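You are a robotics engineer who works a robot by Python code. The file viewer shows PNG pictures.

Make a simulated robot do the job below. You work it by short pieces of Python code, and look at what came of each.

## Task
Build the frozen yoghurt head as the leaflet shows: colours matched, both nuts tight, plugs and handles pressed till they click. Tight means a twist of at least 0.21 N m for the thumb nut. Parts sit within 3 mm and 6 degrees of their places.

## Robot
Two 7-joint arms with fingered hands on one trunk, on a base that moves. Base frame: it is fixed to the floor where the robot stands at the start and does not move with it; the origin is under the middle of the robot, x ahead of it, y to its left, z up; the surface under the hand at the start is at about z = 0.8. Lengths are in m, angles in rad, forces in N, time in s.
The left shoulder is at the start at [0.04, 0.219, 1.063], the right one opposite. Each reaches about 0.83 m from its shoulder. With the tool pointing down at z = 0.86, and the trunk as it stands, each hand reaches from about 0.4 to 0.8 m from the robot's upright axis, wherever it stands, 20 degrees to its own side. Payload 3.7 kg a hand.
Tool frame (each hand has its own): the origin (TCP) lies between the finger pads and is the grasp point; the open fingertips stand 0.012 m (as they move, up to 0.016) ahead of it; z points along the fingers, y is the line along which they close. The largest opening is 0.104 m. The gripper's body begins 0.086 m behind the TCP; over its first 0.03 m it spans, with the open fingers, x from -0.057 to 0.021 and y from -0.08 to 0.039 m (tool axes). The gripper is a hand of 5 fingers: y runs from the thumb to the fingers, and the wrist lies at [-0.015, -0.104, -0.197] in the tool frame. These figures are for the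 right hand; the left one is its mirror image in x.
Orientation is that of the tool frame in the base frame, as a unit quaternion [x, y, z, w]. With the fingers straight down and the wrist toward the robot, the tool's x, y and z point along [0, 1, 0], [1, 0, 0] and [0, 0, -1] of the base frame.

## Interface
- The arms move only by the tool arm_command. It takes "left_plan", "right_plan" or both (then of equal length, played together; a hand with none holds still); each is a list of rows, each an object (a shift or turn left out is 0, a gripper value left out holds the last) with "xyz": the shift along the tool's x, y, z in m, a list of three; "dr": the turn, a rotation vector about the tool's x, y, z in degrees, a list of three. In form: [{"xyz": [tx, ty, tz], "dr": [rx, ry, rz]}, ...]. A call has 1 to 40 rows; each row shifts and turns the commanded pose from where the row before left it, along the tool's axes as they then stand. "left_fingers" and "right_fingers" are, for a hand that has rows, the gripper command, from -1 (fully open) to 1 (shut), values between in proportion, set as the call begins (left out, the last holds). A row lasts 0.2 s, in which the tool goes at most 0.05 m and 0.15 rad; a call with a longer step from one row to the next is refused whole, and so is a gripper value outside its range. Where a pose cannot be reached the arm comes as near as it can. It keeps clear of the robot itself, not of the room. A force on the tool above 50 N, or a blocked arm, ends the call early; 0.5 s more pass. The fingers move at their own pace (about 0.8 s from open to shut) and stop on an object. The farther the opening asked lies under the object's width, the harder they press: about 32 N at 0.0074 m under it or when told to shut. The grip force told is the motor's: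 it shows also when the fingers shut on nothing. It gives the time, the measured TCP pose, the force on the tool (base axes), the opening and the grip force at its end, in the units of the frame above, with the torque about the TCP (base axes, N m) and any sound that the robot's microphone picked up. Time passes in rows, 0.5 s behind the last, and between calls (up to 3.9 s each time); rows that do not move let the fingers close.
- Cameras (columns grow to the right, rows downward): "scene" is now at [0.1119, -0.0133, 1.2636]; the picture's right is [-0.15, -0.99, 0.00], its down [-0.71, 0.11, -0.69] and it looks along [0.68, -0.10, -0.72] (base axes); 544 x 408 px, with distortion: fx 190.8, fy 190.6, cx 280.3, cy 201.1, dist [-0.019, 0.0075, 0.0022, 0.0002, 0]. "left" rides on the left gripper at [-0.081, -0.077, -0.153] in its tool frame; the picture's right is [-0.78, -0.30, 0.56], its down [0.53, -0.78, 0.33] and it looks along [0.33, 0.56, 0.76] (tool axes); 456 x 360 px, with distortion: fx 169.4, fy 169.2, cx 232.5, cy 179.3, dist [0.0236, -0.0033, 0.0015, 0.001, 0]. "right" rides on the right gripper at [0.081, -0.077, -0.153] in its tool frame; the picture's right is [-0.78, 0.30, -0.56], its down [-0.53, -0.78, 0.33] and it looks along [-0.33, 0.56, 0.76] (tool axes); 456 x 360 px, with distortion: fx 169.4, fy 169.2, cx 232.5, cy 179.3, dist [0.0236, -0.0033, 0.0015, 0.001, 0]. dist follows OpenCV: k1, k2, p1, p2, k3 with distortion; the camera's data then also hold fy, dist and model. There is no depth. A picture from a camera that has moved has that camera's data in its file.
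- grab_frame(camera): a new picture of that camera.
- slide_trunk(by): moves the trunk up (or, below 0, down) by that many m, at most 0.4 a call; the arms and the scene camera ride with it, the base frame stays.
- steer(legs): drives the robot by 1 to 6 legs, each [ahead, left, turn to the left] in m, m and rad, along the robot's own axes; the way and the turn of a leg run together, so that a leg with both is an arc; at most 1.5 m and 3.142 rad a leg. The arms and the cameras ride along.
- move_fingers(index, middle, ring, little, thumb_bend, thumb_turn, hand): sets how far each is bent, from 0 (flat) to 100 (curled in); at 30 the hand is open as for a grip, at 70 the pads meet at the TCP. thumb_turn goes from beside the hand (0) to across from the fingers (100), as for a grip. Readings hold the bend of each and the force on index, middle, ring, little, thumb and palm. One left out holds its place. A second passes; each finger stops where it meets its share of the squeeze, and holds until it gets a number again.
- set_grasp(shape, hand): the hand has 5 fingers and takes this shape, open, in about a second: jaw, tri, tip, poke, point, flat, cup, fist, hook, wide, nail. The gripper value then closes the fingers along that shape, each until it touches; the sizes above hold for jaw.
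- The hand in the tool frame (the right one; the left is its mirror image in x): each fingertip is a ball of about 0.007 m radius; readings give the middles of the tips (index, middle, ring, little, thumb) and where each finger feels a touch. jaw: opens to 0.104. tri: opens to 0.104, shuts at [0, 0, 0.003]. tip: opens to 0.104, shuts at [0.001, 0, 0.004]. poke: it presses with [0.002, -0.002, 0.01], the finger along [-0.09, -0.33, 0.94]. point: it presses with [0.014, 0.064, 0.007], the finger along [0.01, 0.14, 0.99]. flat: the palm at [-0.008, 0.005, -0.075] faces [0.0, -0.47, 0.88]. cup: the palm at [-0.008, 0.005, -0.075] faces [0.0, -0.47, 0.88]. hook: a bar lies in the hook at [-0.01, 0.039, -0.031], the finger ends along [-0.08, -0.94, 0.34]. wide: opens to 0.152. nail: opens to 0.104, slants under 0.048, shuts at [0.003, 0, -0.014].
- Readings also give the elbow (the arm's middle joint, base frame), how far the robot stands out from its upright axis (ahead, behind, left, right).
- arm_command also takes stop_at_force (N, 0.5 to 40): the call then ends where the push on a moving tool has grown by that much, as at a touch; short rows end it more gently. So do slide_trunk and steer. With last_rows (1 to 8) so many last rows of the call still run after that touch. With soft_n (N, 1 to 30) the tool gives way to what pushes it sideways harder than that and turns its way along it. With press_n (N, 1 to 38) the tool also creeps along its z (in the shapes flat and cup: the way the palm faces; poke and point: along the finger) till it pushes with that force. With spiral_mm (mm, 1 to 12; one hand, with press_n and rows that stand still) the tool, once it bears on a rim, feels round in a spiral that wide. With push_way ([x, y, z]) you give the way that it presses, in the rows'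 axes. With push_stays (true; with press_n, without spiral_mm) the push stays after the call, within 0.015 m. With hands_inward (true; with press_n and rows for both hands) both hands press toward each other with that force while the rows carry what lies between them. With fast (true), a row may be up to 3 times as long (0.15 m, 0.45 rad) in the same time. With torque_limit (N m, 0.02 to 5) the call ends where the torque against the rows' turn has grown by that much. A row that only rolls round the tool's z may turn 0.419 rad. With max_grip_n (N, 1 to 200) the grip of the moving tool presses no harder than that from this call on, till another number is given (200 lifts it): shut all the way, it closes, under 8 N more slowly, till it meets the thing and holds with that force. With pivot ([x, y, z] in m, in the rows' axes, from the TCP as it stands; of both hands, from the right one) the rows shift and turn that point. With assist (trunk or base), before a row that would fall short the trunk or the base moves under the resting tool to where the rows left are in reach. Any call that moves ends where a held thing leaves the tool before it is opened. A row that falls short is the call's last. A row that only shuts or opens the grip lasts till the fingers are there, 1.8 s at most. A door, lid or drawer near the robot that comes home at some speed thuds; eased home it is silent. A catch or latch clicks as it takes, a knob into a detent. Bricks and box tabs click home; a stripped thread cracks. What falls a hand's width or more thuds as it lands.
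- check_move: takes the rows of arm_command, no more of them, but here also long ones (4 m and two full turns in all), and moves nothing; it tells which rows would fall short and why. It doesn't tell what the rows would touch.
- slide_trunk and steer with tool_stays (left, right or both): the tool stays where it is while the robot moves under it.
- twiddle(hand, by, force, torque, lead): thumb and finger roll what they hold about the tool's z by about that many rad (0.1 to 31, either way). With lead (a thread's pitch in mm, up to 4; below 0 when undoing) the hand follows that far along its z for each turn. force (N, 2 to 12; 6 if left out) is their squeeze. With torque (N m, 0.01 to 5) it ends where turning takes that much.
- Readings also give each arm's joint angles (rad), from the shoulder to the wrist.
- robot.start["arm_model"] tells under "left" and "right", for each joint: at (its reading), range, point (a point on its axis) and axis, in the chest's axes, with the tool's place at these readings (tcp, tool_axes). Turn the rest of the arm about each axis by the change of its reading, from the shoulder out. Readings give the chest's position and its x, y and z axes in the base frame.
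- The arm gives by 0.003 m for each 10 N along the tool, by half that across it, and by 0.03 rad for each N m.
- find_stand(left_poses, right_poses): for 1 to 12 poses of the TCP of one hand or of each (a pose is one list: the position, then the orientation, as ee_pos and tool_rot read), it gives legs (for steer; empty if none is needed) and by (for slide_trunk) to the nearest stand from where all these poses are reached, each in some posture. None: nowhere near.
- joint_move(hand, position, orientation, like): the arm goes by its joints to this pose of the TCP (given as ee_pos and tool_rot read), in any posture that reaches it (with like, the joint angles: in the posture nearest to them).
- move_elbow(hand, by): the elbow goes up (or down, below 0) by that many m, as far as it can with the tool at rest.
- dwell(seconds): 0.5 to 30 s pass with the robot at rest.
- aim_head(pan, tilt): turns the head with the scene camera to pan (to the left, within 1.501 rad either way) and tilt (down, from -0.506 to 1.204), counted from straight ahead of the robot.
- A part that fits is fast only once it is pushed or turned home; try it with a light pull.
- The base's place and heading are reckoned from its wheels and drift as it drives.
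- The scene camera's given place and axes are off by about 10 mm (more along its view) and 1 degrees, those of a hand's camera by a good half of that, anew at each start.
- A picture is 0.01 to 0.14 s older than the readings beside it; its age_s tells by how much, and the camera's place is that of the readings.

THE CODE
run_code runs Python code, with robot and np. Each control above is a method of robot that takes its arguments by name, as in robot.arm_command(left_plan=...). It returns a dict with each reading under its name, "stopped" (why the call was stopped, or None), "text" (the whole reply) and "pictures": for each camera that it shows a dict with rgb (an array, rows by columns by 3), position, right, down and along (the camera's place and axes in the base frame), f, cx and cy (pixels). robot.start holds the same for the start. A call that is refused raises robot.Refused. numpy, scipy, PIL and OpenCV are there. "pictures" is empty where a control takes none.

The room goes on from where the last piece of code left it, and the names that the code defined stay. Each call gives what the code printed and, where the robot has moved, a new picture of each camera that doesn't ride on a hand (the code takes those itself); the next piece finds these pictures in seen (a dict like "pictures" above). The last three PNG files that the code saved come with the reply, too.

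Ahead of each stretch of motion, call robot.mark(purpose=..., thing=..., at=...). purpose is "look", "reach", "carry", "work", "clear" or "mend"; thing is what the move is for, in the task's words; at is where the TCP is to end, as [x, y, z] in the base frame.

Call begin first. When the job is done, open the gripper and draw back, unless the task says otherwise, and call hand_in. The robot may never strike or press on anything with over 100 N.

Request:
begin()

```text
The code runs in /workdir/runs/start0.
time: 0.0
left_ee_pos: [0.4156, 0.1867, 1.0955]
left_tool_rot: [0.707, 0.707, -0.001, -0.001]
left_force: [0.7, 0.0, -0.4]
left_moment: [0.02, 0.04, 0.0]
left_grip_width: 0.1035
left_gripper_force: 0.0
left_shape: jaw
left_bend: [30.0, 30.0, 30.0, 30.0, 30.0, 97.0]
left_finger forces: [0.0, 0.0, 0.0, 0.0, 0.0, 0.0]
left_fingertips: [[-0.0052, 0.0576, 0.0031], [0.0113, 0.0596, 0.0036], [0.028, 0.0595, -0.0006], [0.0426, 0.0569, -0.0185], [0.0002, -0.0589, 0.0028]]
left_joint angles: [1.735, 0.773, -0.883, 2.03, 1.395, -2.011, 1.098]
left_elbow: [0.2723, 0.4291, 1.1165]
right_ee_pos: [0.4568, -0.1832, 1.1464]
right_tool_rot: [0.707, 0.707, 0.0, 0.0]
right_force: [0.0, 0.2, 0.3]
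right_moment: [0.01, 0.0, -0.02]
right_grip_width: 0.1035
right_gripper_force: 0.0
right_shape: jaw
right_bend: [30.0, 30.0, 30.0, 30.0, 30.0, 97.0]
right_finger forces: [0.0, 0.1, 0.1, 0.0, 0.0, 0.0]
right_fingertips: [[0.0064, 0.0592, 0.0033], [-0.0102, 0.0591, 0.0042], [-0.0281, 0.0588, 0.0004], [-0.043, 0.0576, -0.0194], [-0.0006, -0.0597, 0.0016]]
right_joint angles: [1.854, 0.668, -0.935, 1.759, -1.798, 2.007, -2.194]
right_elbow: [0.2859, -0.4014, 1.1457]
trunk travel left (down, up): [-0.3, 0.171]
robot x, y, heading: [-0.0004, -0.0042, 0.002]
stands out: [0.533, 0.398, 0.506, 0.481]
chest position: [0.0022, -0.0007, 1.0618]
chest axes: [[1.0, 0.0, -0.0016], [0.0, 1.0, -0.0001], [0.0016, 0.0001, 1.0]]
head pan, tilt: [-0.148, 0.805]
at 0 s; pictures: scene
```

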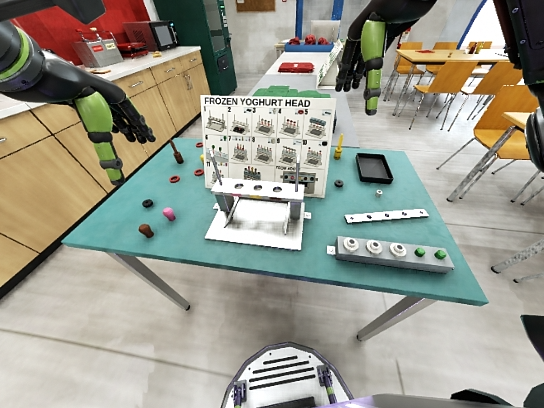

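```python
import numpy as np, cv2, json
from PIL import Image
print(robot.start.keys())
p=robot.start['pictures']
print(p.keys())
for k,v in p.items():
    print(k,{a:(b if a!='rgb' else b.shape) for a,b in v.items()})
def save(img,name,s=1,box=None):
    if box is not None:
        x0,y0,x1,y1=box; img=img[y0:y1,x0:x1]
    im=cv2.resize(img,None,fx=s,fy=s,interpolation=cv2.INTER_CUBIC)
    Image.fromarray(im).save(name)
save(p['scene']['rgb'],'a.png',6,(190,85,350,205))
r=robot.grab_frame(camera='left'); print(r.keys()); print(r['text'])
L=r['pictures']['left']
r=robot.grab_frame(camera='right'); R=r['pictures']['right']
save(L['rgb'],'l.png',2); save(R['rgb'],'r.png',2)
print(robot.start['arm_model'])
```

```text
dict_keys(['stopped', 'text', 'time', 'left_ee_pos', 'left_tool_rot', 'left_force', 'left_moment', 'left_grip_width', 'left_gripper_force', 'left_shape', 'left_bend', 'left_finger forces', 'left_fingertips', 'left_joint angles', 'left_elbow', 'right_ee_pos', 'right_tool_rot', 'right_force', 'right_moment', 'right_grip_width', 'right_gripper_force', 'right_shape', 'right_bend', 'right_finger forces', 'right_fingertips', 'right_joint angles', 'right_elbow', 'trunk travel left (down, up)', 'robot x, y, heading', 'stands out', 'chest position', 'chest axes', 'head pan, tilt', 'pictures', 'arm_model'])
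dict_keys(['scene', 'right', 'left'])
scene {'position': array([ 0.1119, -0.0133,  1.2636]), 'right': array([-1.484e-01, -9.889e-01,  3.000e-04]), 'down': array([-0.7139,  0.1069, -0.692 ]), 'along': array([ 0.6843, -0.1029, -0.7219]), 'f': 190.8, 'cx': 280.3, 'cy': 201.1, 'fy': 190.6, 'dist': array([-0.019 ,  0.0075,  0.0022,  0.0002,  0.    ]), 'model': 'radial', 'age_s': 0.079, 'rgb': (408, 544, 3)}
right {'position': array([ 0.3806, -0.1014,  1.2998]), 'right': array([ 0.2973, -0.7759,  0.5564]), 'down': array([-0.7773, -0.535 , -0.3309]), 'along': array([ 0.5544, -0.3341, -0.7623]), 'f': 169.4, 'cx': 232.5, 'cy': 179.3, 'fy': 169.2, 'dist': array([ 0.0236, -0.0033,  0.0015,  0.001 ,  0.    ]), 'model': 'radial', 'age_s': 0.099, 'rgb': (360, 456, 3)}
left {'position': array([0.3397, 0.1046, 1.25  ]), 'right': array([-0.2963, -0.7765, -0.5561]), 'down': array([-0.7773,  0.5343, -0.3321]), 'along': array([ 0.5551,  0.3338, -0.7619]), 'f': 169.4, 'cx': 232.5, 'cy': 179.3, 'fy': 169.2, 'dist': array([ 0.0236, -0.0033,  0.0015,  0.001 ,  0.    ]), 'model': 'radial', 'age_s': 0.098, 'rgb': (360, 456, 3)}
dict_keys(['stopped', 'text', 'taken', 'pictures'])
taken
{'left': {'at': [1.73451, 0.77388, -0.88296, 2.02912, 1.39382, -2.01097, 1.09711], 'range': [[-1.15192, 2.96706], [-0.40143, 2.56563], [-2.56563, 2.56563], [0.03491, 2.51327], [-2.86234, 2.86234], [-2.00713, 2.00713], [-3.00197, 3.00197]], 'point': [[0.0383, 0.1505, 0.0007], [0.0383, 0.219, 0.0007], [0.1054, 0.2855, 0.0119], [0.2706, 0.4297, 0.0523], [0.2938, 0.3619, 0.116], [0.3081, 0.2017, 0.2333], [0.3413, 0.2016, 0.1894]], 'axis': [[0.0, -1.0, -0.0001], [-0.1645, -0.0001, 0.9864], [-0.7055, -0.6989, -0.1177], [0.5648, -0.454, -0.6891], [-0.0718, 0.8048, -0.5892], [-0.7098, -0.4562, -0.5367], [-0.6033, 0.0005, 0.7975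]], 'slides': [False, False, False, False, False, False, False], 'tcp': [0.4129, 0.1866, 0.0362], 'tool_axes': [[0.0002, 1.0, -0.0005], [1.0, -0.0002, 0.0019], [0.0019, -0.0005, -1.0]]}, 'right': {'at': [1.85319, 0.66898, -0.93515, 1.75894, -1.79751, 2.0073, -2.1937], 'range': [[-1.15192, 2.96706], [-0.40143, 2.56563], [-2.56563, 2.56563], [0.03491, 2.51327], [-2.86234, 2.86234], [-2.00713, 2.00713], [-3.00197, 3.00197]], 'point': [[0.0383, -0.1507, 0.0006], [0.0383, -0.2192, 0.0006], [0.1099, -0.2783, 0.0215], [0.2834, -0.4034, 0.0845], [0.3149, -0.3442, 0.153], [0.348, -0.1977, 0.2837], [0.3812, -0.1977, 0.2398]], 'axis': [[0.0, -1.0, -0.0001], [0.2803, 0.0001, -0.9599], [0.753, -0.6202, 0.2198], [-0.579, -0.4658, 0.6692], [0.1663, 0.736, 0.6562], [-0.6476, 0.5834, -0.4902], [0.6036, 0.0001, -0.7973]], 'slides': [False, False, False, False, False, False, False], 'tcp': [0.4529, -0.1827, 0.0866], 'tool_axes': [[-0.0001, 1.0, 0.0], [1.0, 0.0001, 0.0022], [0.0022, 0.0, -1.0]]}}
at 0 s; pictures: a.png, l.png, r.png
```

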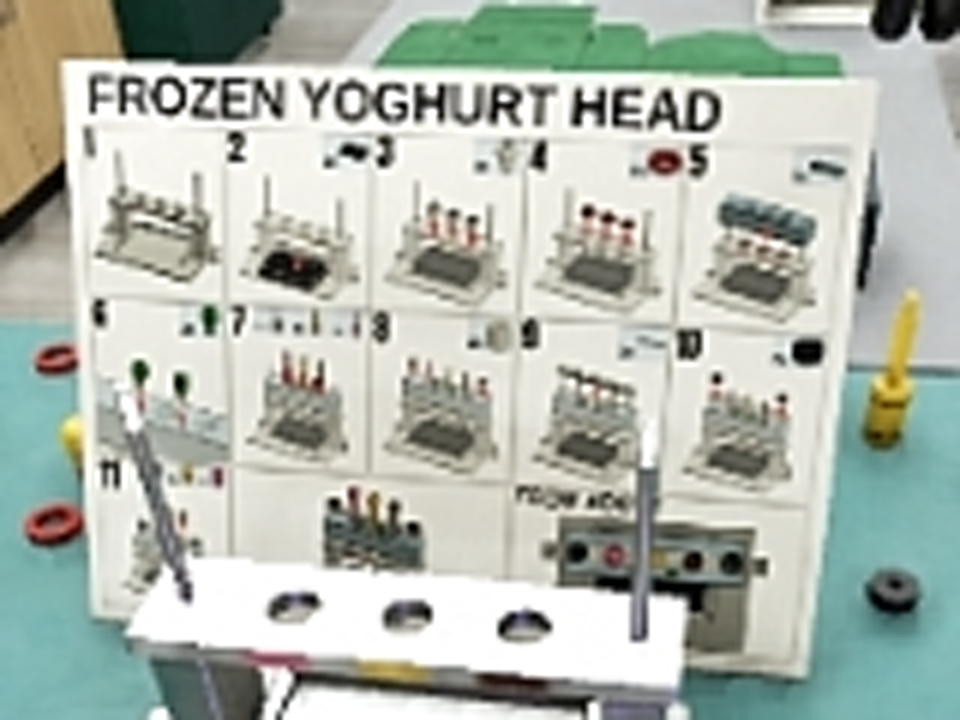

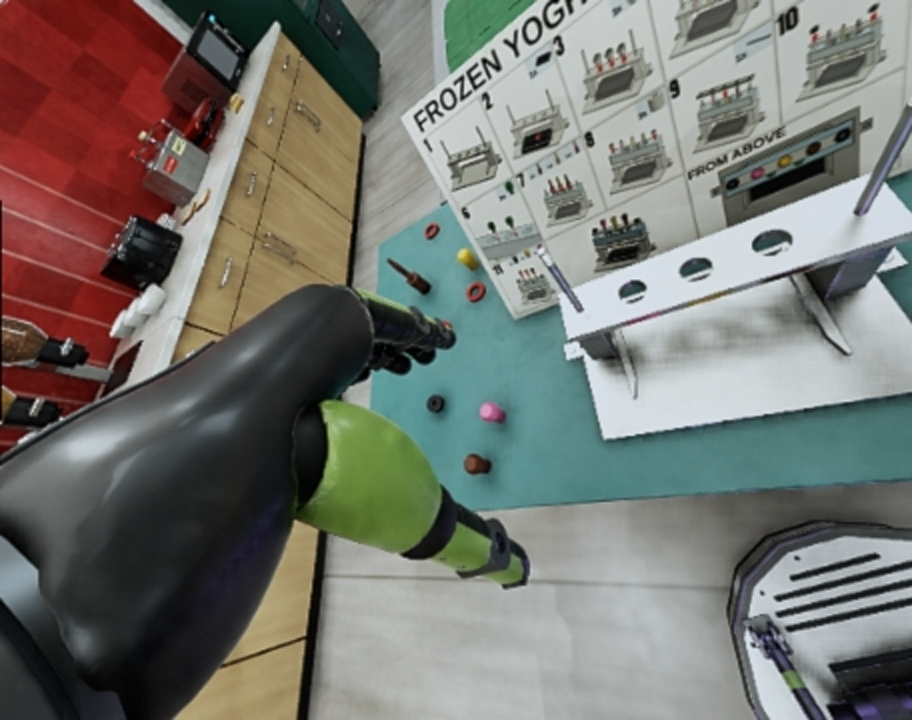

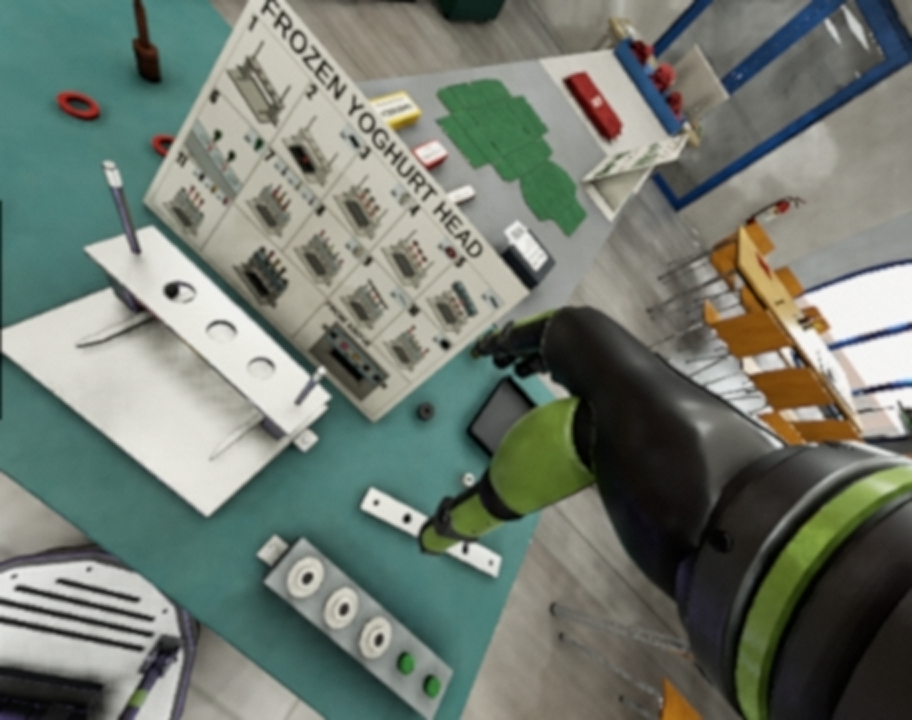

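```python
def avg(cam,n=8):
    ims=[];
    for i in range(n):
        r=robot.grab_frame(camera=cam); P=r['pictures'][cam]; ims.append(P['rgb'].astype(np.float32))
    P=dict(P); P['rgb']=np.clip(np.mean(ims,0)+.5,0,255).astype(np.uint8); P['std']=np.std(ims,0).mean()
    return P
S0=avg('scene'); L0=avg('left'); R0=avg('right')
print(S0['std'],L0['std'],R0['std'])
save(S0['rgb'],'a.png',6,(50,125,260,285))
save(S0['rgb'],'b.png',6,(290,125,500,315))
save(L0['rgb'],'c.png',5,(170,0,456,200))
```

```text
0.69077504 7.9341993 5.473696
at 0 s; pictures: a.png, b.png, c.png
```

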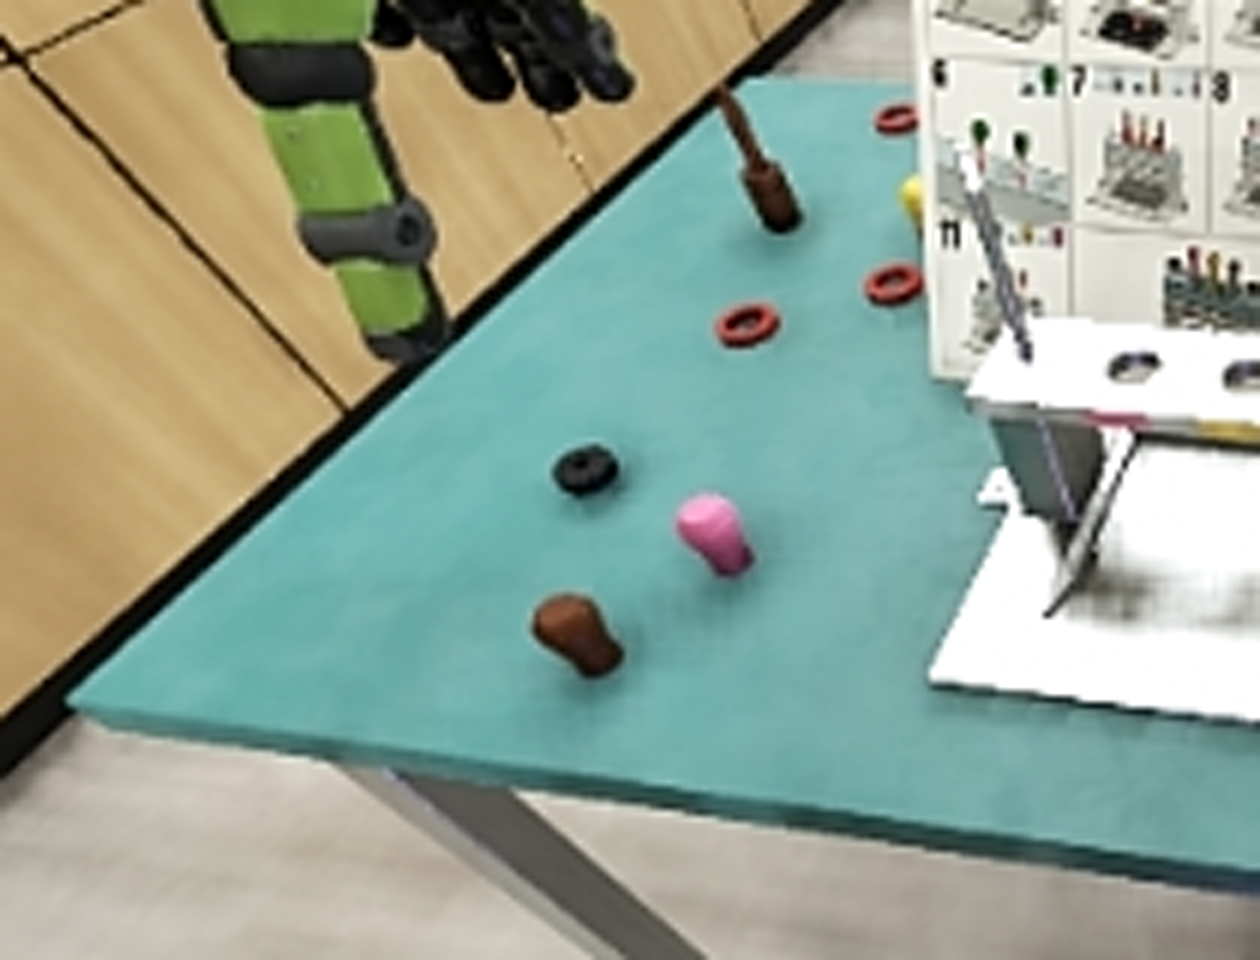

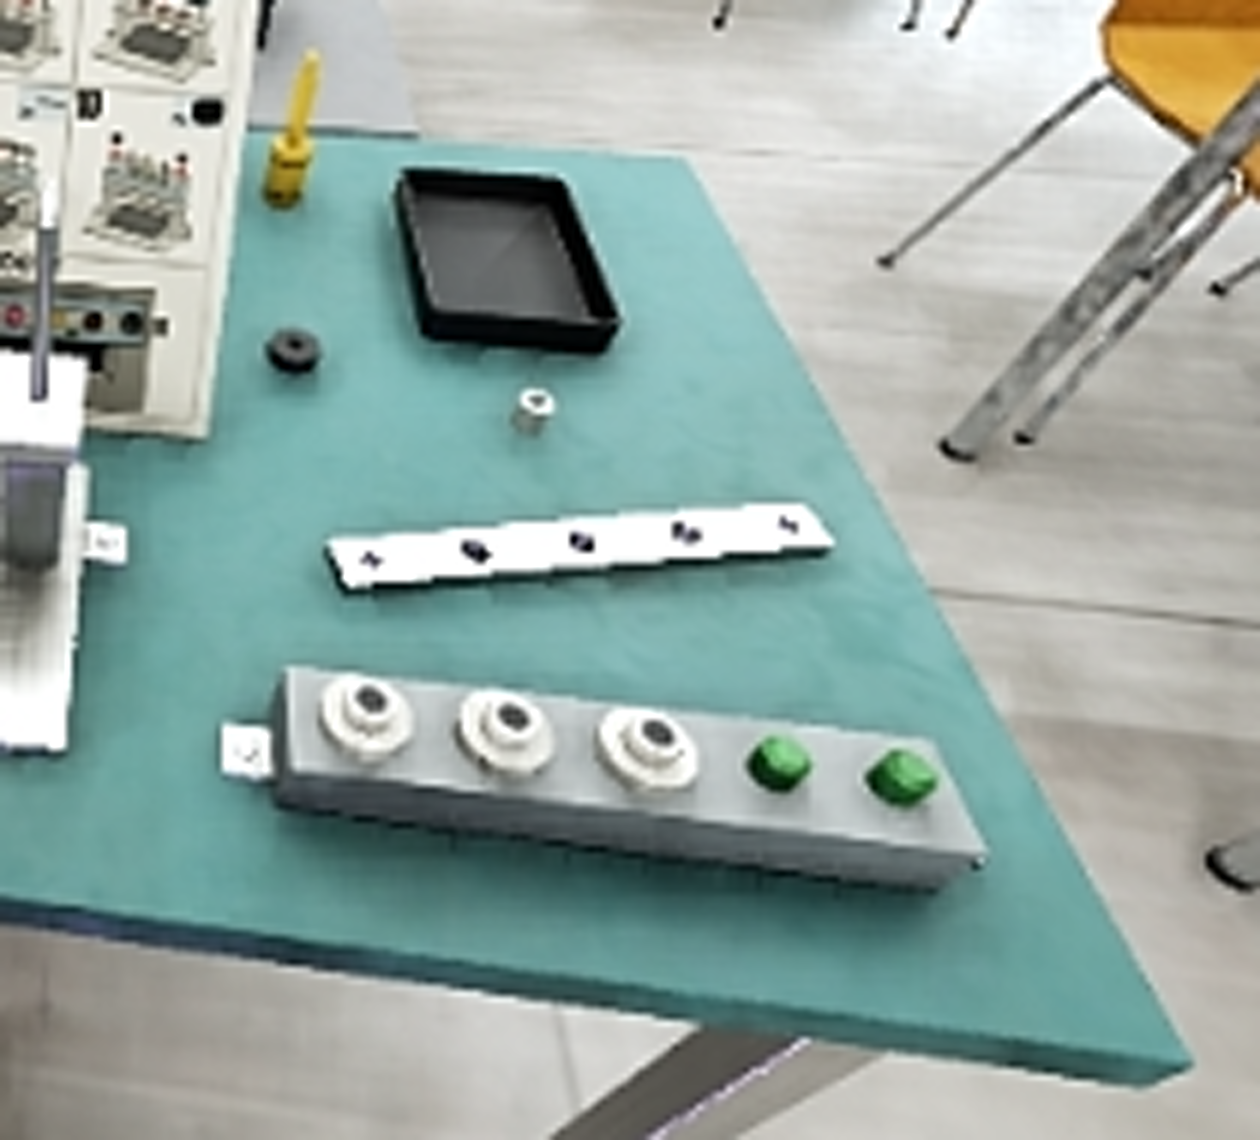

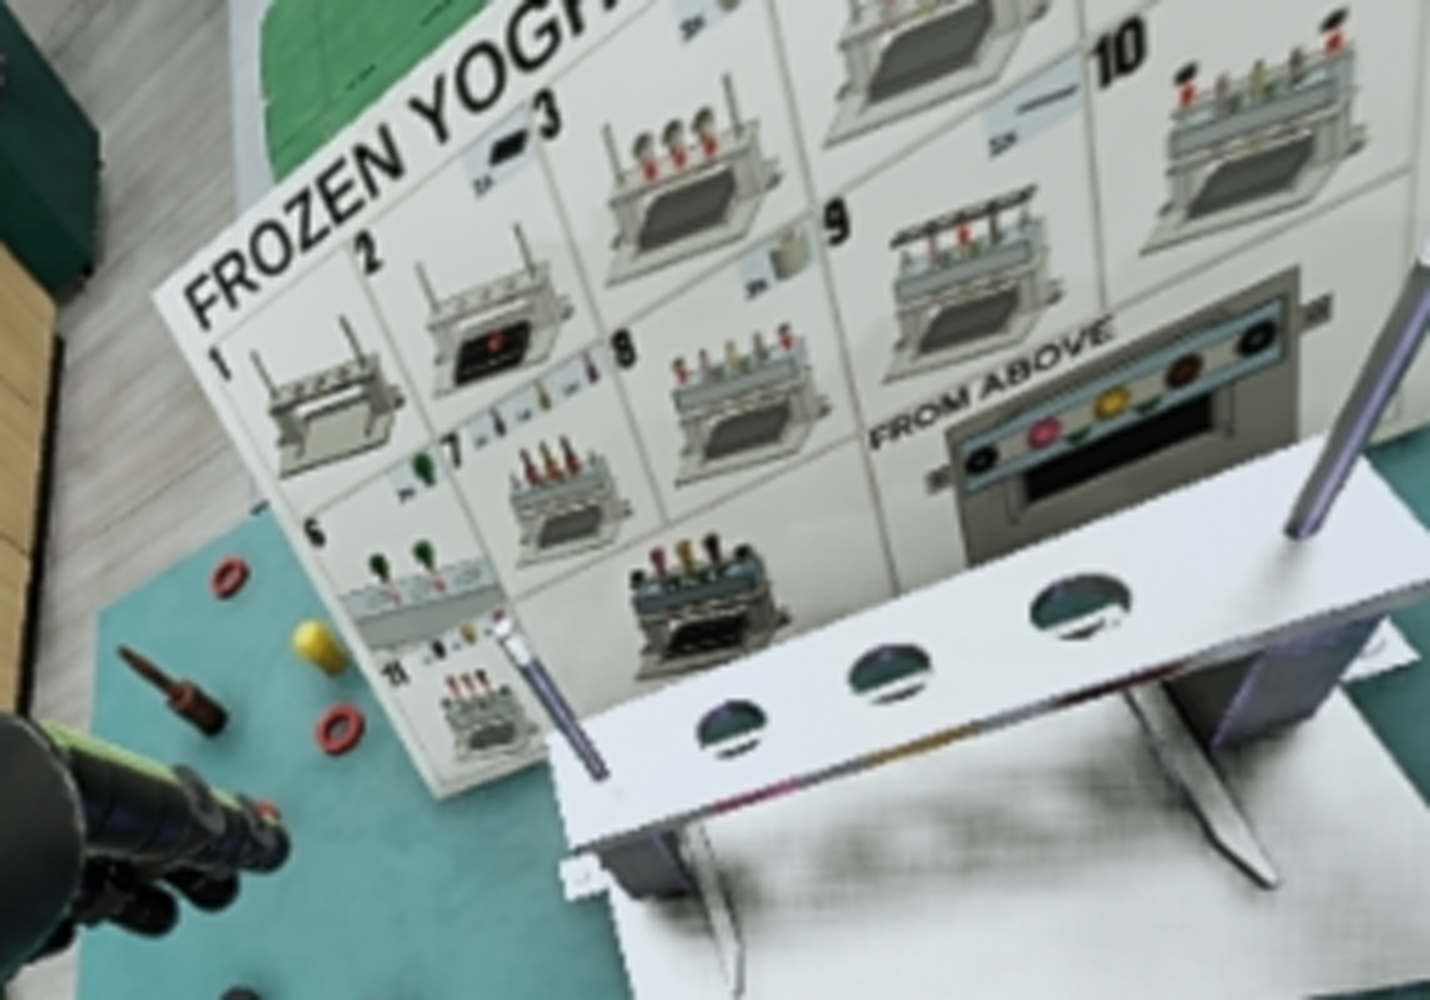

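```python
from scipy.spatial.transform import Rotation as Rot
def K(P): return np.array([[P['f'],0,P['cx']],[0,P['fy'],P['cy']],[0,0,1.]])
def Rc(P): return np.array([P['right'],P['down'],P['along']]).T
def ray(P,uv):
    u=cv2.undistortPoints(np.array(uv,float).reshape(-1,1,2),K(P),np.array(P['dist'],float)).reshape(-1,2)
    d=np.c_[u,np.ones(len(u))]@Rc(P).T
    d/=np.linalg.norm(d,axis=1)[:,None]
    return d[0] if np.ndim(uv)==1 else d
def onz(P,uv,z):
    d=ray(P,uv); o=np.array(P['position'])
    return o+d*((z-o[2])/d[...,2])[...,None] if d.ndim>1 else o+d*(z-o[2])/d[2]
def proj(P,X):
    X=np.array(X,float); c=(X.reshape(-1,3)-P['position'])@Rc(P)
    uv,_=cv2.projectPoints(c,np.zeros(3),np.zeros(3),K(P),np.array(P['dist'],float))
    uv=uv.reshape(-1,2)
    return uv[0] if X.ndim==1 else uv
def tri(obs):
    A=np.zeros((3,3));b=np.zeros(3)
    for P,uv in obs:
        d=ray(P,uv);M=np.eye(3)-np.outer(d,d);A+=M;b+=M@P['position']
    X=np.linalg.solve(A,b)
    return X,[np.round(proj(P,X)-uv,1) for P,uv in obs]
np.set_printoptions(precision=4,suppress=True,linewidth=150)
def cv(u,v,s,box): return ((u+.5)/s-.5+box[0],(v+.5)/s-.5+box[1])
A=lambda u,v:cv(u,v,6,(50,125)); B=lambda u,v:cv(u,v,6,(290,125)); C=lambda u,v:cv(u,v,5,(170,0)); H=lambda u,v:cv(u,v,2,(0,0)); Z=lambda u,v:cv(u,v,6,(190,85))
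print('leaf TL',tri([(S0,Z(62,60)),(L0,C(152,292))]))
print('leaf BL',tri([(S0,A(935,380)),(L0,C(438,800)),(R0,H(145,203))]))
print('leaf BR',tri([(S0,B(207,437)),(R0,H(375,421))]))
print('leaf TR',tri([(S0,Z(878,80)),(R0,H(529,292))]))
print('plate FL',tri([(S0,A(930,683)),(L0,H(603,440))]))
print('plate FR',tri([(S0,B(66,750)),(R0,H(208,516))]))
print('stud L top',tri([(S0,Z(124,392)),(L0,C(503,628)),(R0,H(110,163))]))
print('stud L bot',tri([(S0,Z(186,596)),(L0,C(599,774)),(R0,H(136,250))]))
print('stud R top',tri([(S0,Z(650,420)),(R0,H(321,370))]))
print('stud R bot',tri([(S0,Z(639,637)),(L0,C(1298,535)),(R0,H(298,403))]))
print('h1',tri([(S0,Z(295,606)),(L0,C(732,729)),(R0,H(180,291))]))
print('h2',tri([(S0,Z(408,615)),(L0,C(890,674)),(R0,H(221,330))]))
print('h3',tri([(S0,Z(525,625)),(L0,C(1080,606)),(R0,H(262,368))]))
print('ring',tri([(S0,A(747,324)),(R0,H(79,105))]))
print('ring',tri([(S0,A(893,283)),(L0,C(340,729))]))
print('nutR',tri([(S0,B(293,348)),(R0,H(425,411))]))
print('nutL',tri([(S0,A(586,466)),(L0,H(436,403))]))
for n,uv in dict(tFL=A(70,703),tFR=B(1192,1064),tBR=B(686,158),tBL=A(750,78),nutL=A(586,470),pinkH=A(730,560),brownH=A(598,660),brownP=A(780,218),r1=A(747,324),r2=A(893,283),r3=A(898,120),yH=A(925,215),yP=B(284,195),tray=B(510,280),sp=B(530,425),nutR=B(293,355),bar1=B(372,558),bar5=B(789,524),rack1=B(275,805),rack2=B(940,888)).items():
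    print(n,onz(S0,uv,0.8))
```

```text
leaf TL (array([0.8784, 0.1548, 1.0496]), [array([ 0.5, -1.9]), array([0.8, 2.9])])
leaf BL (array([0.6778, 0.1901, 0.7841]), [array([-1.2, -0.2]), array([2.8, 1.2]), array([ 1.3, -2.6])])
leaf BR (array([ 0.5504, -0.2245,  0.7981]), [array([-2.2, -0.2]), array([1.6, 1.8])])
leaf TR (array([ 0.6613, -0.2464,  1.0808]), [array([-2.6,  0.1]), array([2.1, 2.5])])
plate FL (array([0.4529, 0.1669, 0.7768]), [array([-1.2,  0.6]), array([ 0.8, -1.1])])
plate FR (array([ 0.3706, -0.1044,  0.7896]), [array([-1.7, -0.3]), array([1.5, 1.5])])
stud L top (array([0.5645, 0.1001, 1.0045]), [array([-0.1, -0.2]), array([2.5, 1.9]), array([ 0.6, -3.5])])
stud L bot (array([0.564 , 0.1005, 0.8888]), [array([-0.5,  0.1]), array([1.9, 0.8]), array([ 0.8, -1.9])])
stud R top (array([ 0.4933, -0.11  ,  1.0152]), [array([-1.2, -0.2]), array([1.1, 1.3])])
stud R bot (array([ 0.4947, -0.1124,  0.8963]), [array([-1.2, -0.2]), array([ 0. , -0.1]), array([1. , 1.2])])
h1 (array([0.5465, 0.0466, 0.8906]), [array([-0.5,  0. ]), array([1.4, 0.6]), array([ 0.9, -0.9])])
h2 (array([ 0.5281, -0.0072,  0.8944]), [array([-0.8, -0.2]), array([1. , 0.4]), array([ 1.1, -0. ])])
h3 (array([ 0.5113, -0.0615,  0.8962]), [array([-0.9, -0.3]), array([0.5, 0.4]), array([1.1, 0.6])])
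ring (array([0.7293, 0.3036, 0.8003]), [array([0.2, 0.1]), array([-0.2, -0.2])])
ring (array([0.8443, 0.2496, 0.7389]), [array([-0.2,  0.1]), array([ 0.1, -0.3])])
nutR (array([ 0.5971, -0.2874,  0.8174]), [array([-2.6, -0.1]), array([1.8, 2. ])])
nutL (array([0.6453, 0.3965, 0.7703]), [array([-2. ,  0.3]), array([ 1.2, -1.1])])
tFL [0.4878 0.5565 0.8   ]
tFR [ 0.1726 -0.496   0.8   ]
tBR [ 0.7831 -0.6843  0.8   ]
tBL [1.0677 0.3791 0.8   ]
nutL [0.6102 0.3644 0.8   ]
pinkH [0.5304 0.2679 0.8   ]
brownH [0.4753 0.3165 0.8   ]
brownP [0.8502 0.3093 0.8   ]
r1 [0.7303 0.3045 0.8   ]
r2 [0.7598 0.2182 0.8   ]
r3 [0.9769 0.2457 0.8   ]
yH [0.8377 0.2073 0.8   ]
yP [ 0.7775 -0.362   0.8   ]
tray [ 0.6595 -0.4758  0.8   ]
sp [ 0.5287 -0.4198  0.8   ]
nutR [ 0.6077 -0.3051  0.8   ]
bar1 [ 0.4483 -0.2885  0.8   ]
bar5 [ 0.4375 -0.5206  0.8   ]
rack1 [ 0.3237 -0.1909  0.8   ]
rack2 [ 0.2466 -0.4525  0.8   ]
at 0 s; pictures: none, as the robot has not moved
```

```python
import time, os
print(os.cpu_count())
th=np.radians(-18.0); nn=np.array([np.cos(th),np.sin(th),0]); tt=np.array([-np.sin(th),np.cos(th),0])
def nt(X): X=np.array(X); return np.stack([X@nn,X@tt,X[...,2]],-1)
for uv in [B(402,170),B(563,178),B(620,322),B(425,318)]: print(nt(onz(S0,uv,0.815)))
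for uv in [B(422,338),B(608,352)]: print(nt(onz(S0,uv,0.8)))
def ortho(P,o,ex,ey,w,h,res):
    xs=np.arange(int(w/res))*res; ys=np.arange(int(h/res))*res
    G=np.array(o)[None,None]+xs[None,:,None]*np.array(ex)+ys[:,None,None]*np.array(ey)
    c=(G-P['position'])@Rc(P); x=c[...,0]/c[...,2]; y=c[...,1]/c[...,2]
    k1,k2,p1,p2,k3=P['dist']; r2=x*x+y*y; f=1+k1*r2+k2*r2*r2
    u=P['f']*(x*f+2*p1*x*y+p2*(r2+2*x*x))+P['cx']; v=P['fy']*(y*f+p1*(r2+2*y*y)+2*p2*x*y)+P['cy']
    bad=(c[...,2]<0.01)|(r2>4); u[bad]=-10; v[bad]=-10
    return cv2.remap(P['rgb'],u.astype(np.float32),v.astype(np.float32),cv2.INTER_CUBIC)
im=ortho(S0,nn*1.0+tt*0.75+[0,0,0.8],-tt,-nn,1.25,0.78,0.001)
Image.fromarray(im).save('a.png')
def quad(P,q,W=1320,Hh=1000):
    un=cv2.undistortPoints(np.array(q,float).reshape(-1,1,2),K(P),np.array(P['dist'],float)).reshape(-1,2)
    Hm=cv2.getPerspectiveTransform(np.float32([[0,0],[W,0],[W,Hh],[0,Hh]]),np.float32(un))
    g=np.stack(np.meshgrid(np.arange(W),np.arange(Hh)),-1).astype(np.float32)
    xy=cv2.perspectiveTransform(g.reshape(-1,1,2),Hm).reshape(Hh,W,2); x=xy[...,0];y=xy[...,1]
    k1,k2,p1,p2,k3=P['dist']; r2=x*x+y*y; f=1+k1*r2+k2*r2*r2
    u=P['f']*(x*f+2*p1*x*y+p2*(r2+2*x*x))+P['cx']; v=P['fy']*(y*f+p1*(r2+2*y*y)+2*p2*x*y)+P['cy']
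    return cv2.remap(P['rgb'],u.astype(np.float32),v.astype(np.float32),cv2.INTER_LANCZOS4)
Image.fromarray(quad(S0,[Z(62,60),Z(878,80),Z(807,677),Z(92,618)])).save('b.png')
Image.fromarray(quad(R0,[H(256,-8),H(529,292),H(375,421),H(145,203)])).save('c.png')
```

```text
2
[ 0.8751 -0.1856  0.815 ]
[ 0.8845 -0.299   0.815 ]
[ 0.7203 -0.3001  0.815 ]
[ 0.7035 -0.1808  0.815 ]
[ 0.7026 -0.1832  0.8   ]
[ 0.7085 -0.2963  0.8   ]
at 0 s; pictures: a.png, b.png, c.png
```

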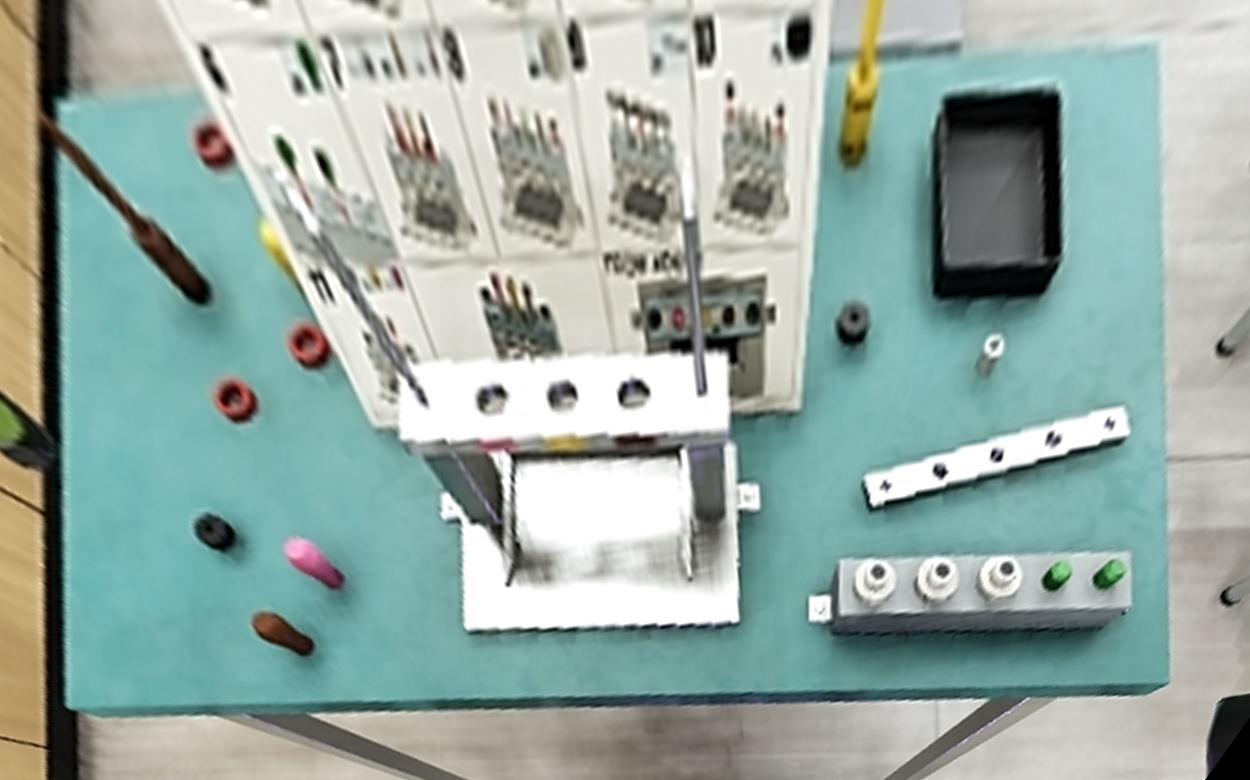

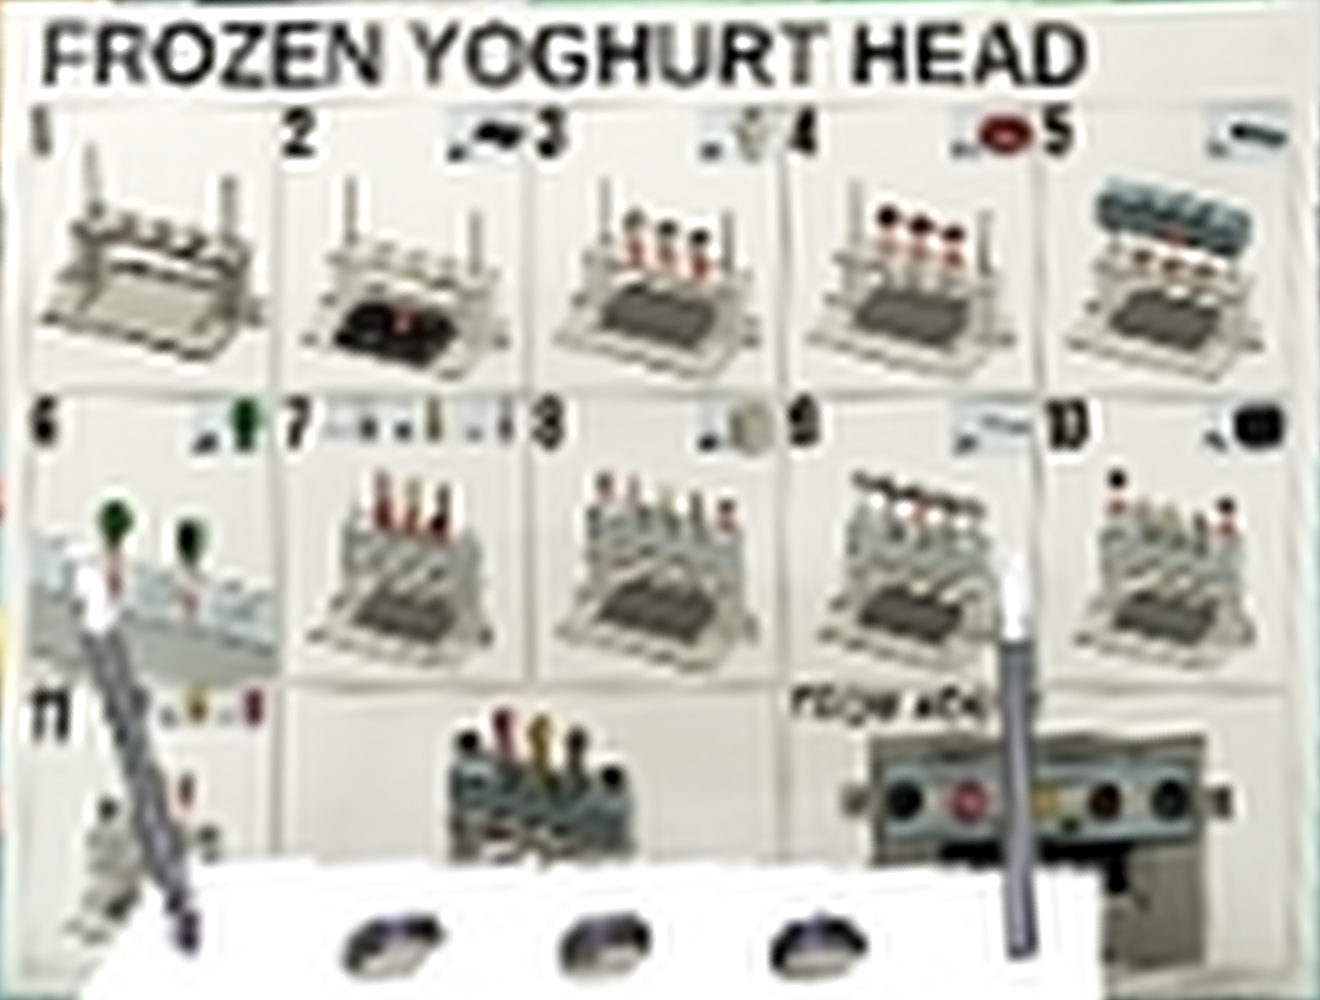

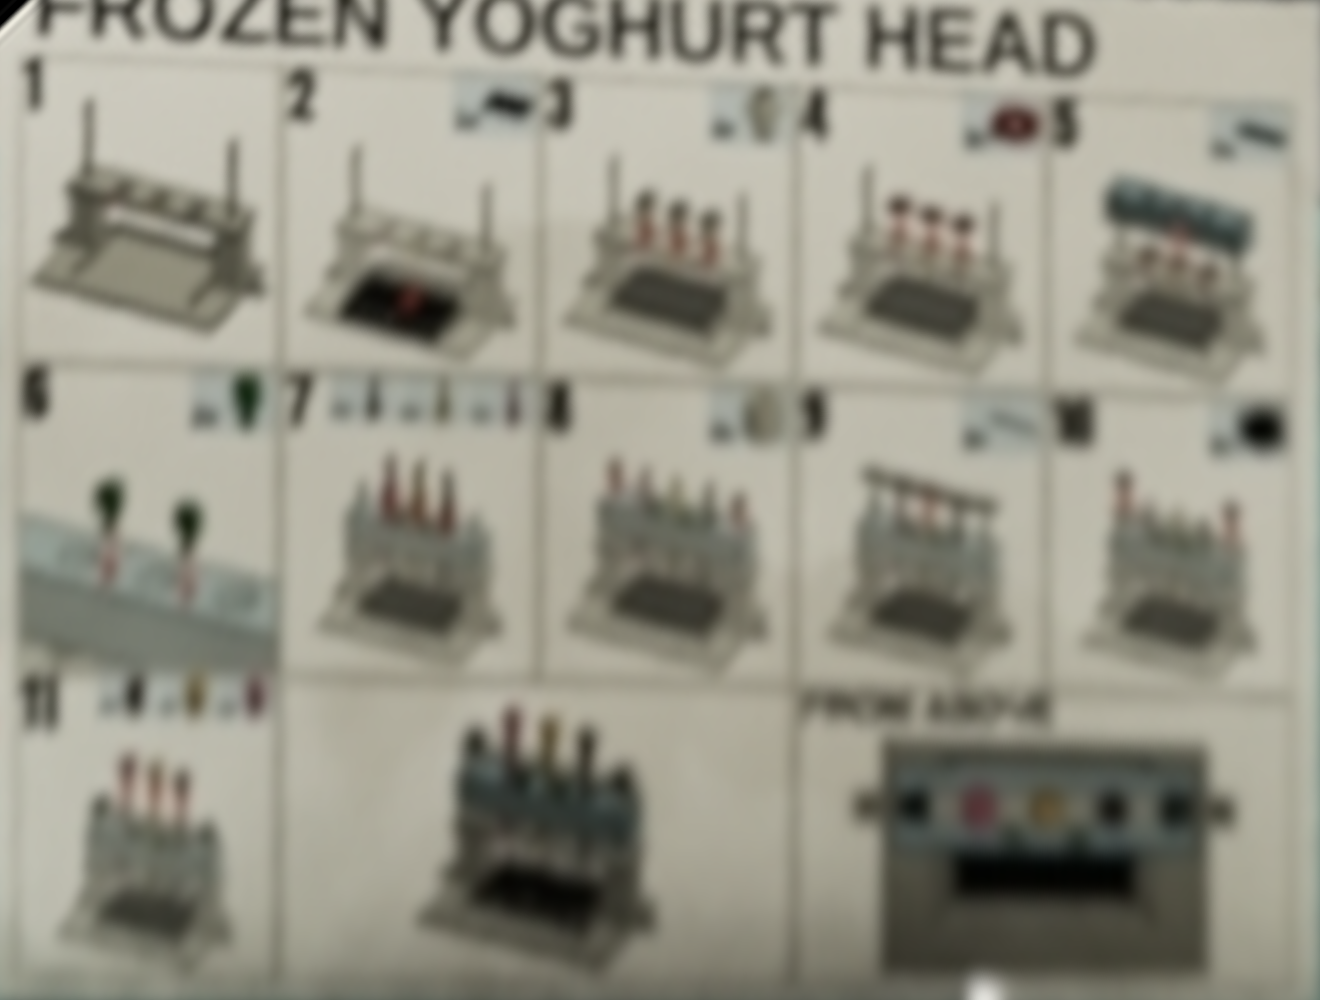

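```python
AM=robot.start['arm_model']
def fk_chest(h,q,full=False):
    m=AM[h]; R=np.eye(3); p=np.zeros(3); pts=[];axs=[]
    for i in range(7):
        a=np.array(m['axis'][i]); a/=np.linalg.norm(a); c=np.array(m['point'][i])
        pts.append(R@c+p); axs.append(R@a)
        d=q[i]-m['at'][i]; Kx=np.array([[0,-a[2],a[1]],[a[2],0,-a[0]],[-a[1],a[0],0]])
        Ri=np.eye(3)+np.sin(d)*Kx+(1-np.cos(d))*Kx@Kx
        p=p+R@(c-Ri@c); R=R@Ri
    tcp=R@np.array(m['tcp'])+p; Rt=R@np.array(m['tool_axes']).T
    return (tcp,Rt,np.array(pts),np.array(axs)) if full else (tcp,Rt)
def ik_chest(h,p,R,q0,it=80,marg=0.03):
    q=np.array(q0,float); rg=np.array(AM[h]['range']); lo=rg[:,0]+marg; hi=rg[:,1]-marg
    for k in range(it):
        t,Rt,pts,axs=fk_chest(h,q,True)
        e=np.r_[p-t,0.25*Rot.from_matrix(R@Rt.T).as_rotvec()]
        if np.linalg.norm(e)<2e-4: break
        J=np.r_[np.cross(axs,t-pts).T,0.25*axs.T]
        free=np.ones(7,bool)
        for _ in range(3):
            Jf=J*free; dq=Jf.T@np.linalg.solve(Jf@Jf.T+1e-4*np.eye(6),e)
            viol=((q<=lo+1e-6)&(dq<0))|((q>=hi-1e-6)&(dq>0))
            if not viol.any(): break
            free&=~viol
        dq*=min(1,0.3/max(1e-9,np.abs(dq).max())); q=np.clip(q+dq,lo,hi)
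    return q,np.linalg.norm(e)
def Rdown(yaw,pitch=0,roll=0):
    # yaw: direction of tool y (deg, base); pitch>0: fingers lean toward tool y (forward); roll about tool y
    R0_=np.array([[0,1,0],[1,0,0],[0,0,-1.]]).T
    return Rot.from_euler('z',yaw,degrees=True).as_matrix()@R0_@Rot.from_euler('x',-pitch,degrees=True).as_matrix()@Rot.from_euler('y',roll,degrees=True).as_matrix()
for h in ['left','right']:
    t,R,pts,axs=fk_chest(h,robot.start[h+'_joint angles'],True); print(t,pts[[1,3,5]],np.linalg.norm(pts[3]-pts[1]),np.linalg.norm(pts[5]-pts[3]),R.T@(pts[5]-t),R.T@(pts[6]-t),R.T@axs[6])
# reach map for right hand: for each point list of feasible yaws (chest frame, z rel.)
def feas(h,p,R,n=4):
    rg=np.array(AM[h]['range']); rs=np.random.RandomState(0)
    for i in range(n):
        q0=AM[h]['at'] if i==0 else np.clip(np.array(AM[h]['at'])+rs.randn(7)*0.5,rg[:,0],rg[:,1])
        q,e=ik_chest(h,np.array(p),R,q0,40)
        if e<1e-3: return q
    return None
t0=time.time()
for dz in [-0.26,-0.15,-0.05]:
  print('dz',dz)
  for y in [0.1,-0.1,-0.3,-0.5]:
    s=''
    for x in [0.3,0.4,0.5,0.6,0.7,0.8]:
        s+=' '+''.join('#' if feas('right',[x,y,dz],Rdown(a),1) is not None else '.' for a in range(-90,121,15))
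    print('%5.1f'%y,s)
print(time.time()-t0)
print(onz(S0,(285,343),0.25),onz(S0,(285,343),0.35))
```

```text
[0.4125 0.1861 0.0362] [[0.0383 0.219  0.0007]
 [0.2708 0.4295 0.0524]
 [0.3078 0.2013 0.2333]] 0.31783697074725814 0.2935153323516412 [ 0.015  -0.1044 -0.1973] [ 0.0149 -0.0713 -0.1533] [-0.     -0.6018 -0.7987]
[ 0.4529 -0.1823  0.087 ] [[ 0.0383 -0.2192  0.0006]
 [ 0.2835 -0.4031  0.0848]
 [ 0.3477 -0.1973  0.284 ]] 0.31787239634154 0.29354094923813084 [-0.015  -0.1045 -0.1973] [-0.015  -0.0714 -0.1534] [0.     0.6018 0.7986]
dz -0.26
  0.1  ..###########.# .###########.#. ..#########.... ....######..... ............... ...............
 -0.1  #####......#... ###########.... ##########..... #########...... ...#####....... ...............
 -0.3  #.......###.... #########...... ########....... ########....... ..#####........ ...............
 -0.5  ######.#####... #######.#####.. #######........ ######......... ............... ...............
dz -0.15
  0.1  .############.. .###########..# ..#########.... ....######..... ............... ...............
 -0.1  ####........... ###########.... ##########..... #########...... ...#####....... ...............
 -0.3  #.......#...... #########...... ########....... ########....... ..#####........ ...............
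 -0.5  .#####..##..... ######...##.... ######......... ######......... ............... ...............
dz -0.05
  0.1  .############.. ..##########... ...########.... .....####...... ............... ...............
 -0.1  #######.####... ###########.... ##########..... #########...... ....####....... ...............
 -0.3  ###...###...... #########...... ########....... ########....... ...####........ ...............
 -0.5  ..####......... ######......... ######......... ######......... ............... ...............
35.308918476104736
[ 0.2325 -0.0521  0.25  ] [ 0.2206 -0.0483  0.35  ]
at 0 s; pictures: none, as the robot has not moved
```

```python
def rotm(a,d):
    a=np.array(a,float);a/=np.linalg.norm(a); return Rot.from_rotvec(np.multiply.outer(d,a))
def wrap(x): return (x+np.pi)%(2*np.pi)-np.pi
def sub1(k,p,q):
    pp=p-np.multiply.outer(p@k,k); qq=q-np.multiply.outer(q@k,k)
    return np.arctan2(np.cross(pp,qq)@k,(pp*qq).sum(-1))
def dec3(Rm,k1,k2,k3):
    # Rm = rot(k1,a) rot(k2,b) rot(k3,c); two solutions
    v=Rm@k3; c12=k1@k2; al=(c12*(k2@k3)-v@k1)/(c12**2-1); be=(c12*(v@k1)-k2@k3)/(c12**2-1)
    cr=np.cross(k1,k2); g=np.sqrt(np.maximum(0,(1-al**2-be**2-2*al*be*c12))/(cr@cr))
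    out=[]
    for s in (1,-1):
        z=al[:,None]*k1+be[:,None]*k2+s*g[:,None]*cr
        b=sub1(k2,k3,z); a=sub1(k1,z,v)
        Rr=(rotm(k1,a)*rotm(k2,b)).inv().as_matrix()@Rm
        c=sub1(k3,k2,Rr@k2); out.append(np.stack([a,b,c],1))
    return out
KIN={}
for h in AM:
    m=AM[h]; ax=np.array(m['axis']); ax/=np.linalg.norm(ax,axis=1)[:,None]; pt=np.array(m['point'])
    q4=np.linspace(m['range'][3][0],m['range'][3][1],400)
    Wq=rotm(ax[3],q4-m['at'][3]).apply(pt[5]-pt[3])+pt[3]; dist=np.linalg.norm(Wq-pt[1],axis=1)
    i0=dist.argmax()
    Rt=np.array(m['tool_axes']).T
    KIN[h]=dict(ax=ax,pt=pt,q4=q4[i0:],dist=dist[i0:],Rt=Rt,w=Rt.T@(pt[5]-m['tcp']),at=np.array(m['at']),rg=np.array(m['range']))
    print(h,dist.max(),dist.min(),q4[i0])
def ik_all(h,p,R,n=72,marg=0.03):
    k=KIN[h]; S=k['pt'][1]; W=np.array(p)+R@k['w']; d=np.linalg.norm(W-S)
    if d>k['dist'][0] or d<k['dist'][-1]: return np.zeros((0,7)),np.zeros((0,3))
    q4=np.interp(d,k['dist'][::-1],k['q4'][::-1]); R4=rotm(k['ax'][3],q4-k['at'][3])
    w0=R4.apply(k['pt'][5]-k['pt'][3])+k['pt'][3]-S
    u=(W-S)/d; w0/=np.linalg.norm(w0); c=np.cross(w0,u); Ra=rotm(c+1e-12,np.arctan2(np.linalg.norm(c),w0@u))
    R3=rotm(u,np.linspace(-np.pi,np.pi,n,endpoint=False))*Ra
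    E=R3.apply(k['pt'][3]-S)+S
    Rw=(R3*R4).inv().as_matrix()@R@k['Rt'].T
    Q=[];EE=[]
    for a in dec3(R3.as_matrix(),*k['ax'][:3]):
        for b in dec3(Rw,*k['ax'][4:]):
            q=np.c_[a,np.full(n,q4-k['at'][3]),b]+k['at']; mid=k['rg'].mean(1); q=wrap(q-mid)+mid
            ok=((q>k['rg'][:,0]+marg)&(q<k['rg'][:,1]-marg)).all(1); Q.append(q[ok]);EE.append(E[ok])
    return np.concatenate(Q),np.concatenate(EE)
Q,E=ik_all('right',[0.5,-0.2,-0.2],Rdown(0)); print(len(Q),fk_chest('right',Q[0]))
def rmap(h,sgn,dz,pitch=0,xs=(0.3,0.4,0.5,0.6,0.7),ys=(0.1,0,-0.1,-0.2,-0.3,-0.4,-0.5),yaws=range(-90,121,15)):
    print('dz',dz,'branch',sgn)
    for y in ys:
        s=''
        for x in xs:
            s+=' '
            for a in yaws:
                Q,E=ik_all(h,[x,y,dz],Rdown(a,pitch),36)
                ok=(np.sign(Q[:,5])==sgn)&(np.abs(E[:,1])>0.2)&(E[:,2]>dz+0.08) if len(Q) else np.array([False])
                s+=('#' if a!=0 else 'O') if ok.any() else '.'
        print('%5.1f'%y,s)
rmap('right',1,-0.25); rmap('right',-1,-0.25);rmap('right',1,-0.05); rmap('right',-1,-0.05)
```

```text
left 0.6113516271319088 0.22770984781182918 0.12808142857142857
right 0.6114127617624444 0.22767363522744657 0.12808142857142857
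60 (array([ 0.5   , -0.2001, -0.2002]), array([[-0.,  1.,  0.],
       [ 1.,  0.,  0.],
       [ 0.,  0., -1.]]))
dz -0.25 branch 1
  0.1  ........####### ......O######## ......O#######. ........###.... ...............
  0.0  ....##O#####.## ..####O######## ...###O###.#### ....##O######.. ...............
 -0.1  ####.......#### ######O######## ######O######## .#####O#######. ....##O###.....
 -0.2  ##........##### ######O######## ######O######## ######O#######. ...###O###.....
 -0.3  #.......####### ######O######## ######O######## ######O######.. ..####O##......
 -0.4  ##...#O######## ######O######## ######O######## ######O####.... ..####O#.......
 -0.5  ######O######## ######O######## ######O#####... ######O##...... ...............
dz -0.25 branch -1
  0.1  ........####### ......O######## ......O#######. ........###.... ...............
  0.0  ....##O######## ..####O######## ...###O######## ....##O######.. ...............
 -0.1  #..#.......#### .#####O######## ######O######## .#####O#######. ....##O###.....
 -0.2  #.........##### ######O######## ######O######## ######O#######. ...###O###.....
 -0.3  ........####### ######O######## ######O######## ######O######.. ..####O##......
 -0.4  ##...#O######## ######O######## ######O######## ######O####.... ..####O#.......
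 -0.5  ######O######## ######O######## ######O#####... ######O##...... ...............
dz -0.05 branch 1
  0.1  .......######## ......O######## ......O#######. ............... ...............
  0.0  ..####O######## ..####O######## ...###O######## ....##O#####... ...............
 -0.1  ######O.####### ######O######## ######O######## ..####O######.. .....#O##......
 -0.2  ####.....###### ######O######## ######O######## ######O#.####.. ...###O.#......
 -0.3  ###....######## ######O######## ######O######## ######O#####... ...###O#.......
 -0.4  ######O######## ######O######## ######O#######. ######O####.... ...###O........
 -0.5  ######O######## ######O#######. ######O#####... ######O##...... ...............
dz -0.05 branch -1
  0.1  .......######## ......O######## ......O#######. ............... ...............
  0.0  ..####O######## ..####O######## ...###O######## ....##O#####... ...............
 -0.1  ######O.####### ######O######## ######O######## ..####O######.. .....#O##......
 -0.2  ####.....###### ######O######## ######O######## ######O######.. ...###O##......
 -0.3  ###....######## ######O######## ######O######## ######O#####... ...###O#.......
 -0.4  ######O######## ######O######## ######O#######. ######O####.... ...###O........
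 -0.5  ######O######## ######O#######. ######O#####... ######O##...... ...............
at 0 s; pictures: none, as the robot has not moved
```

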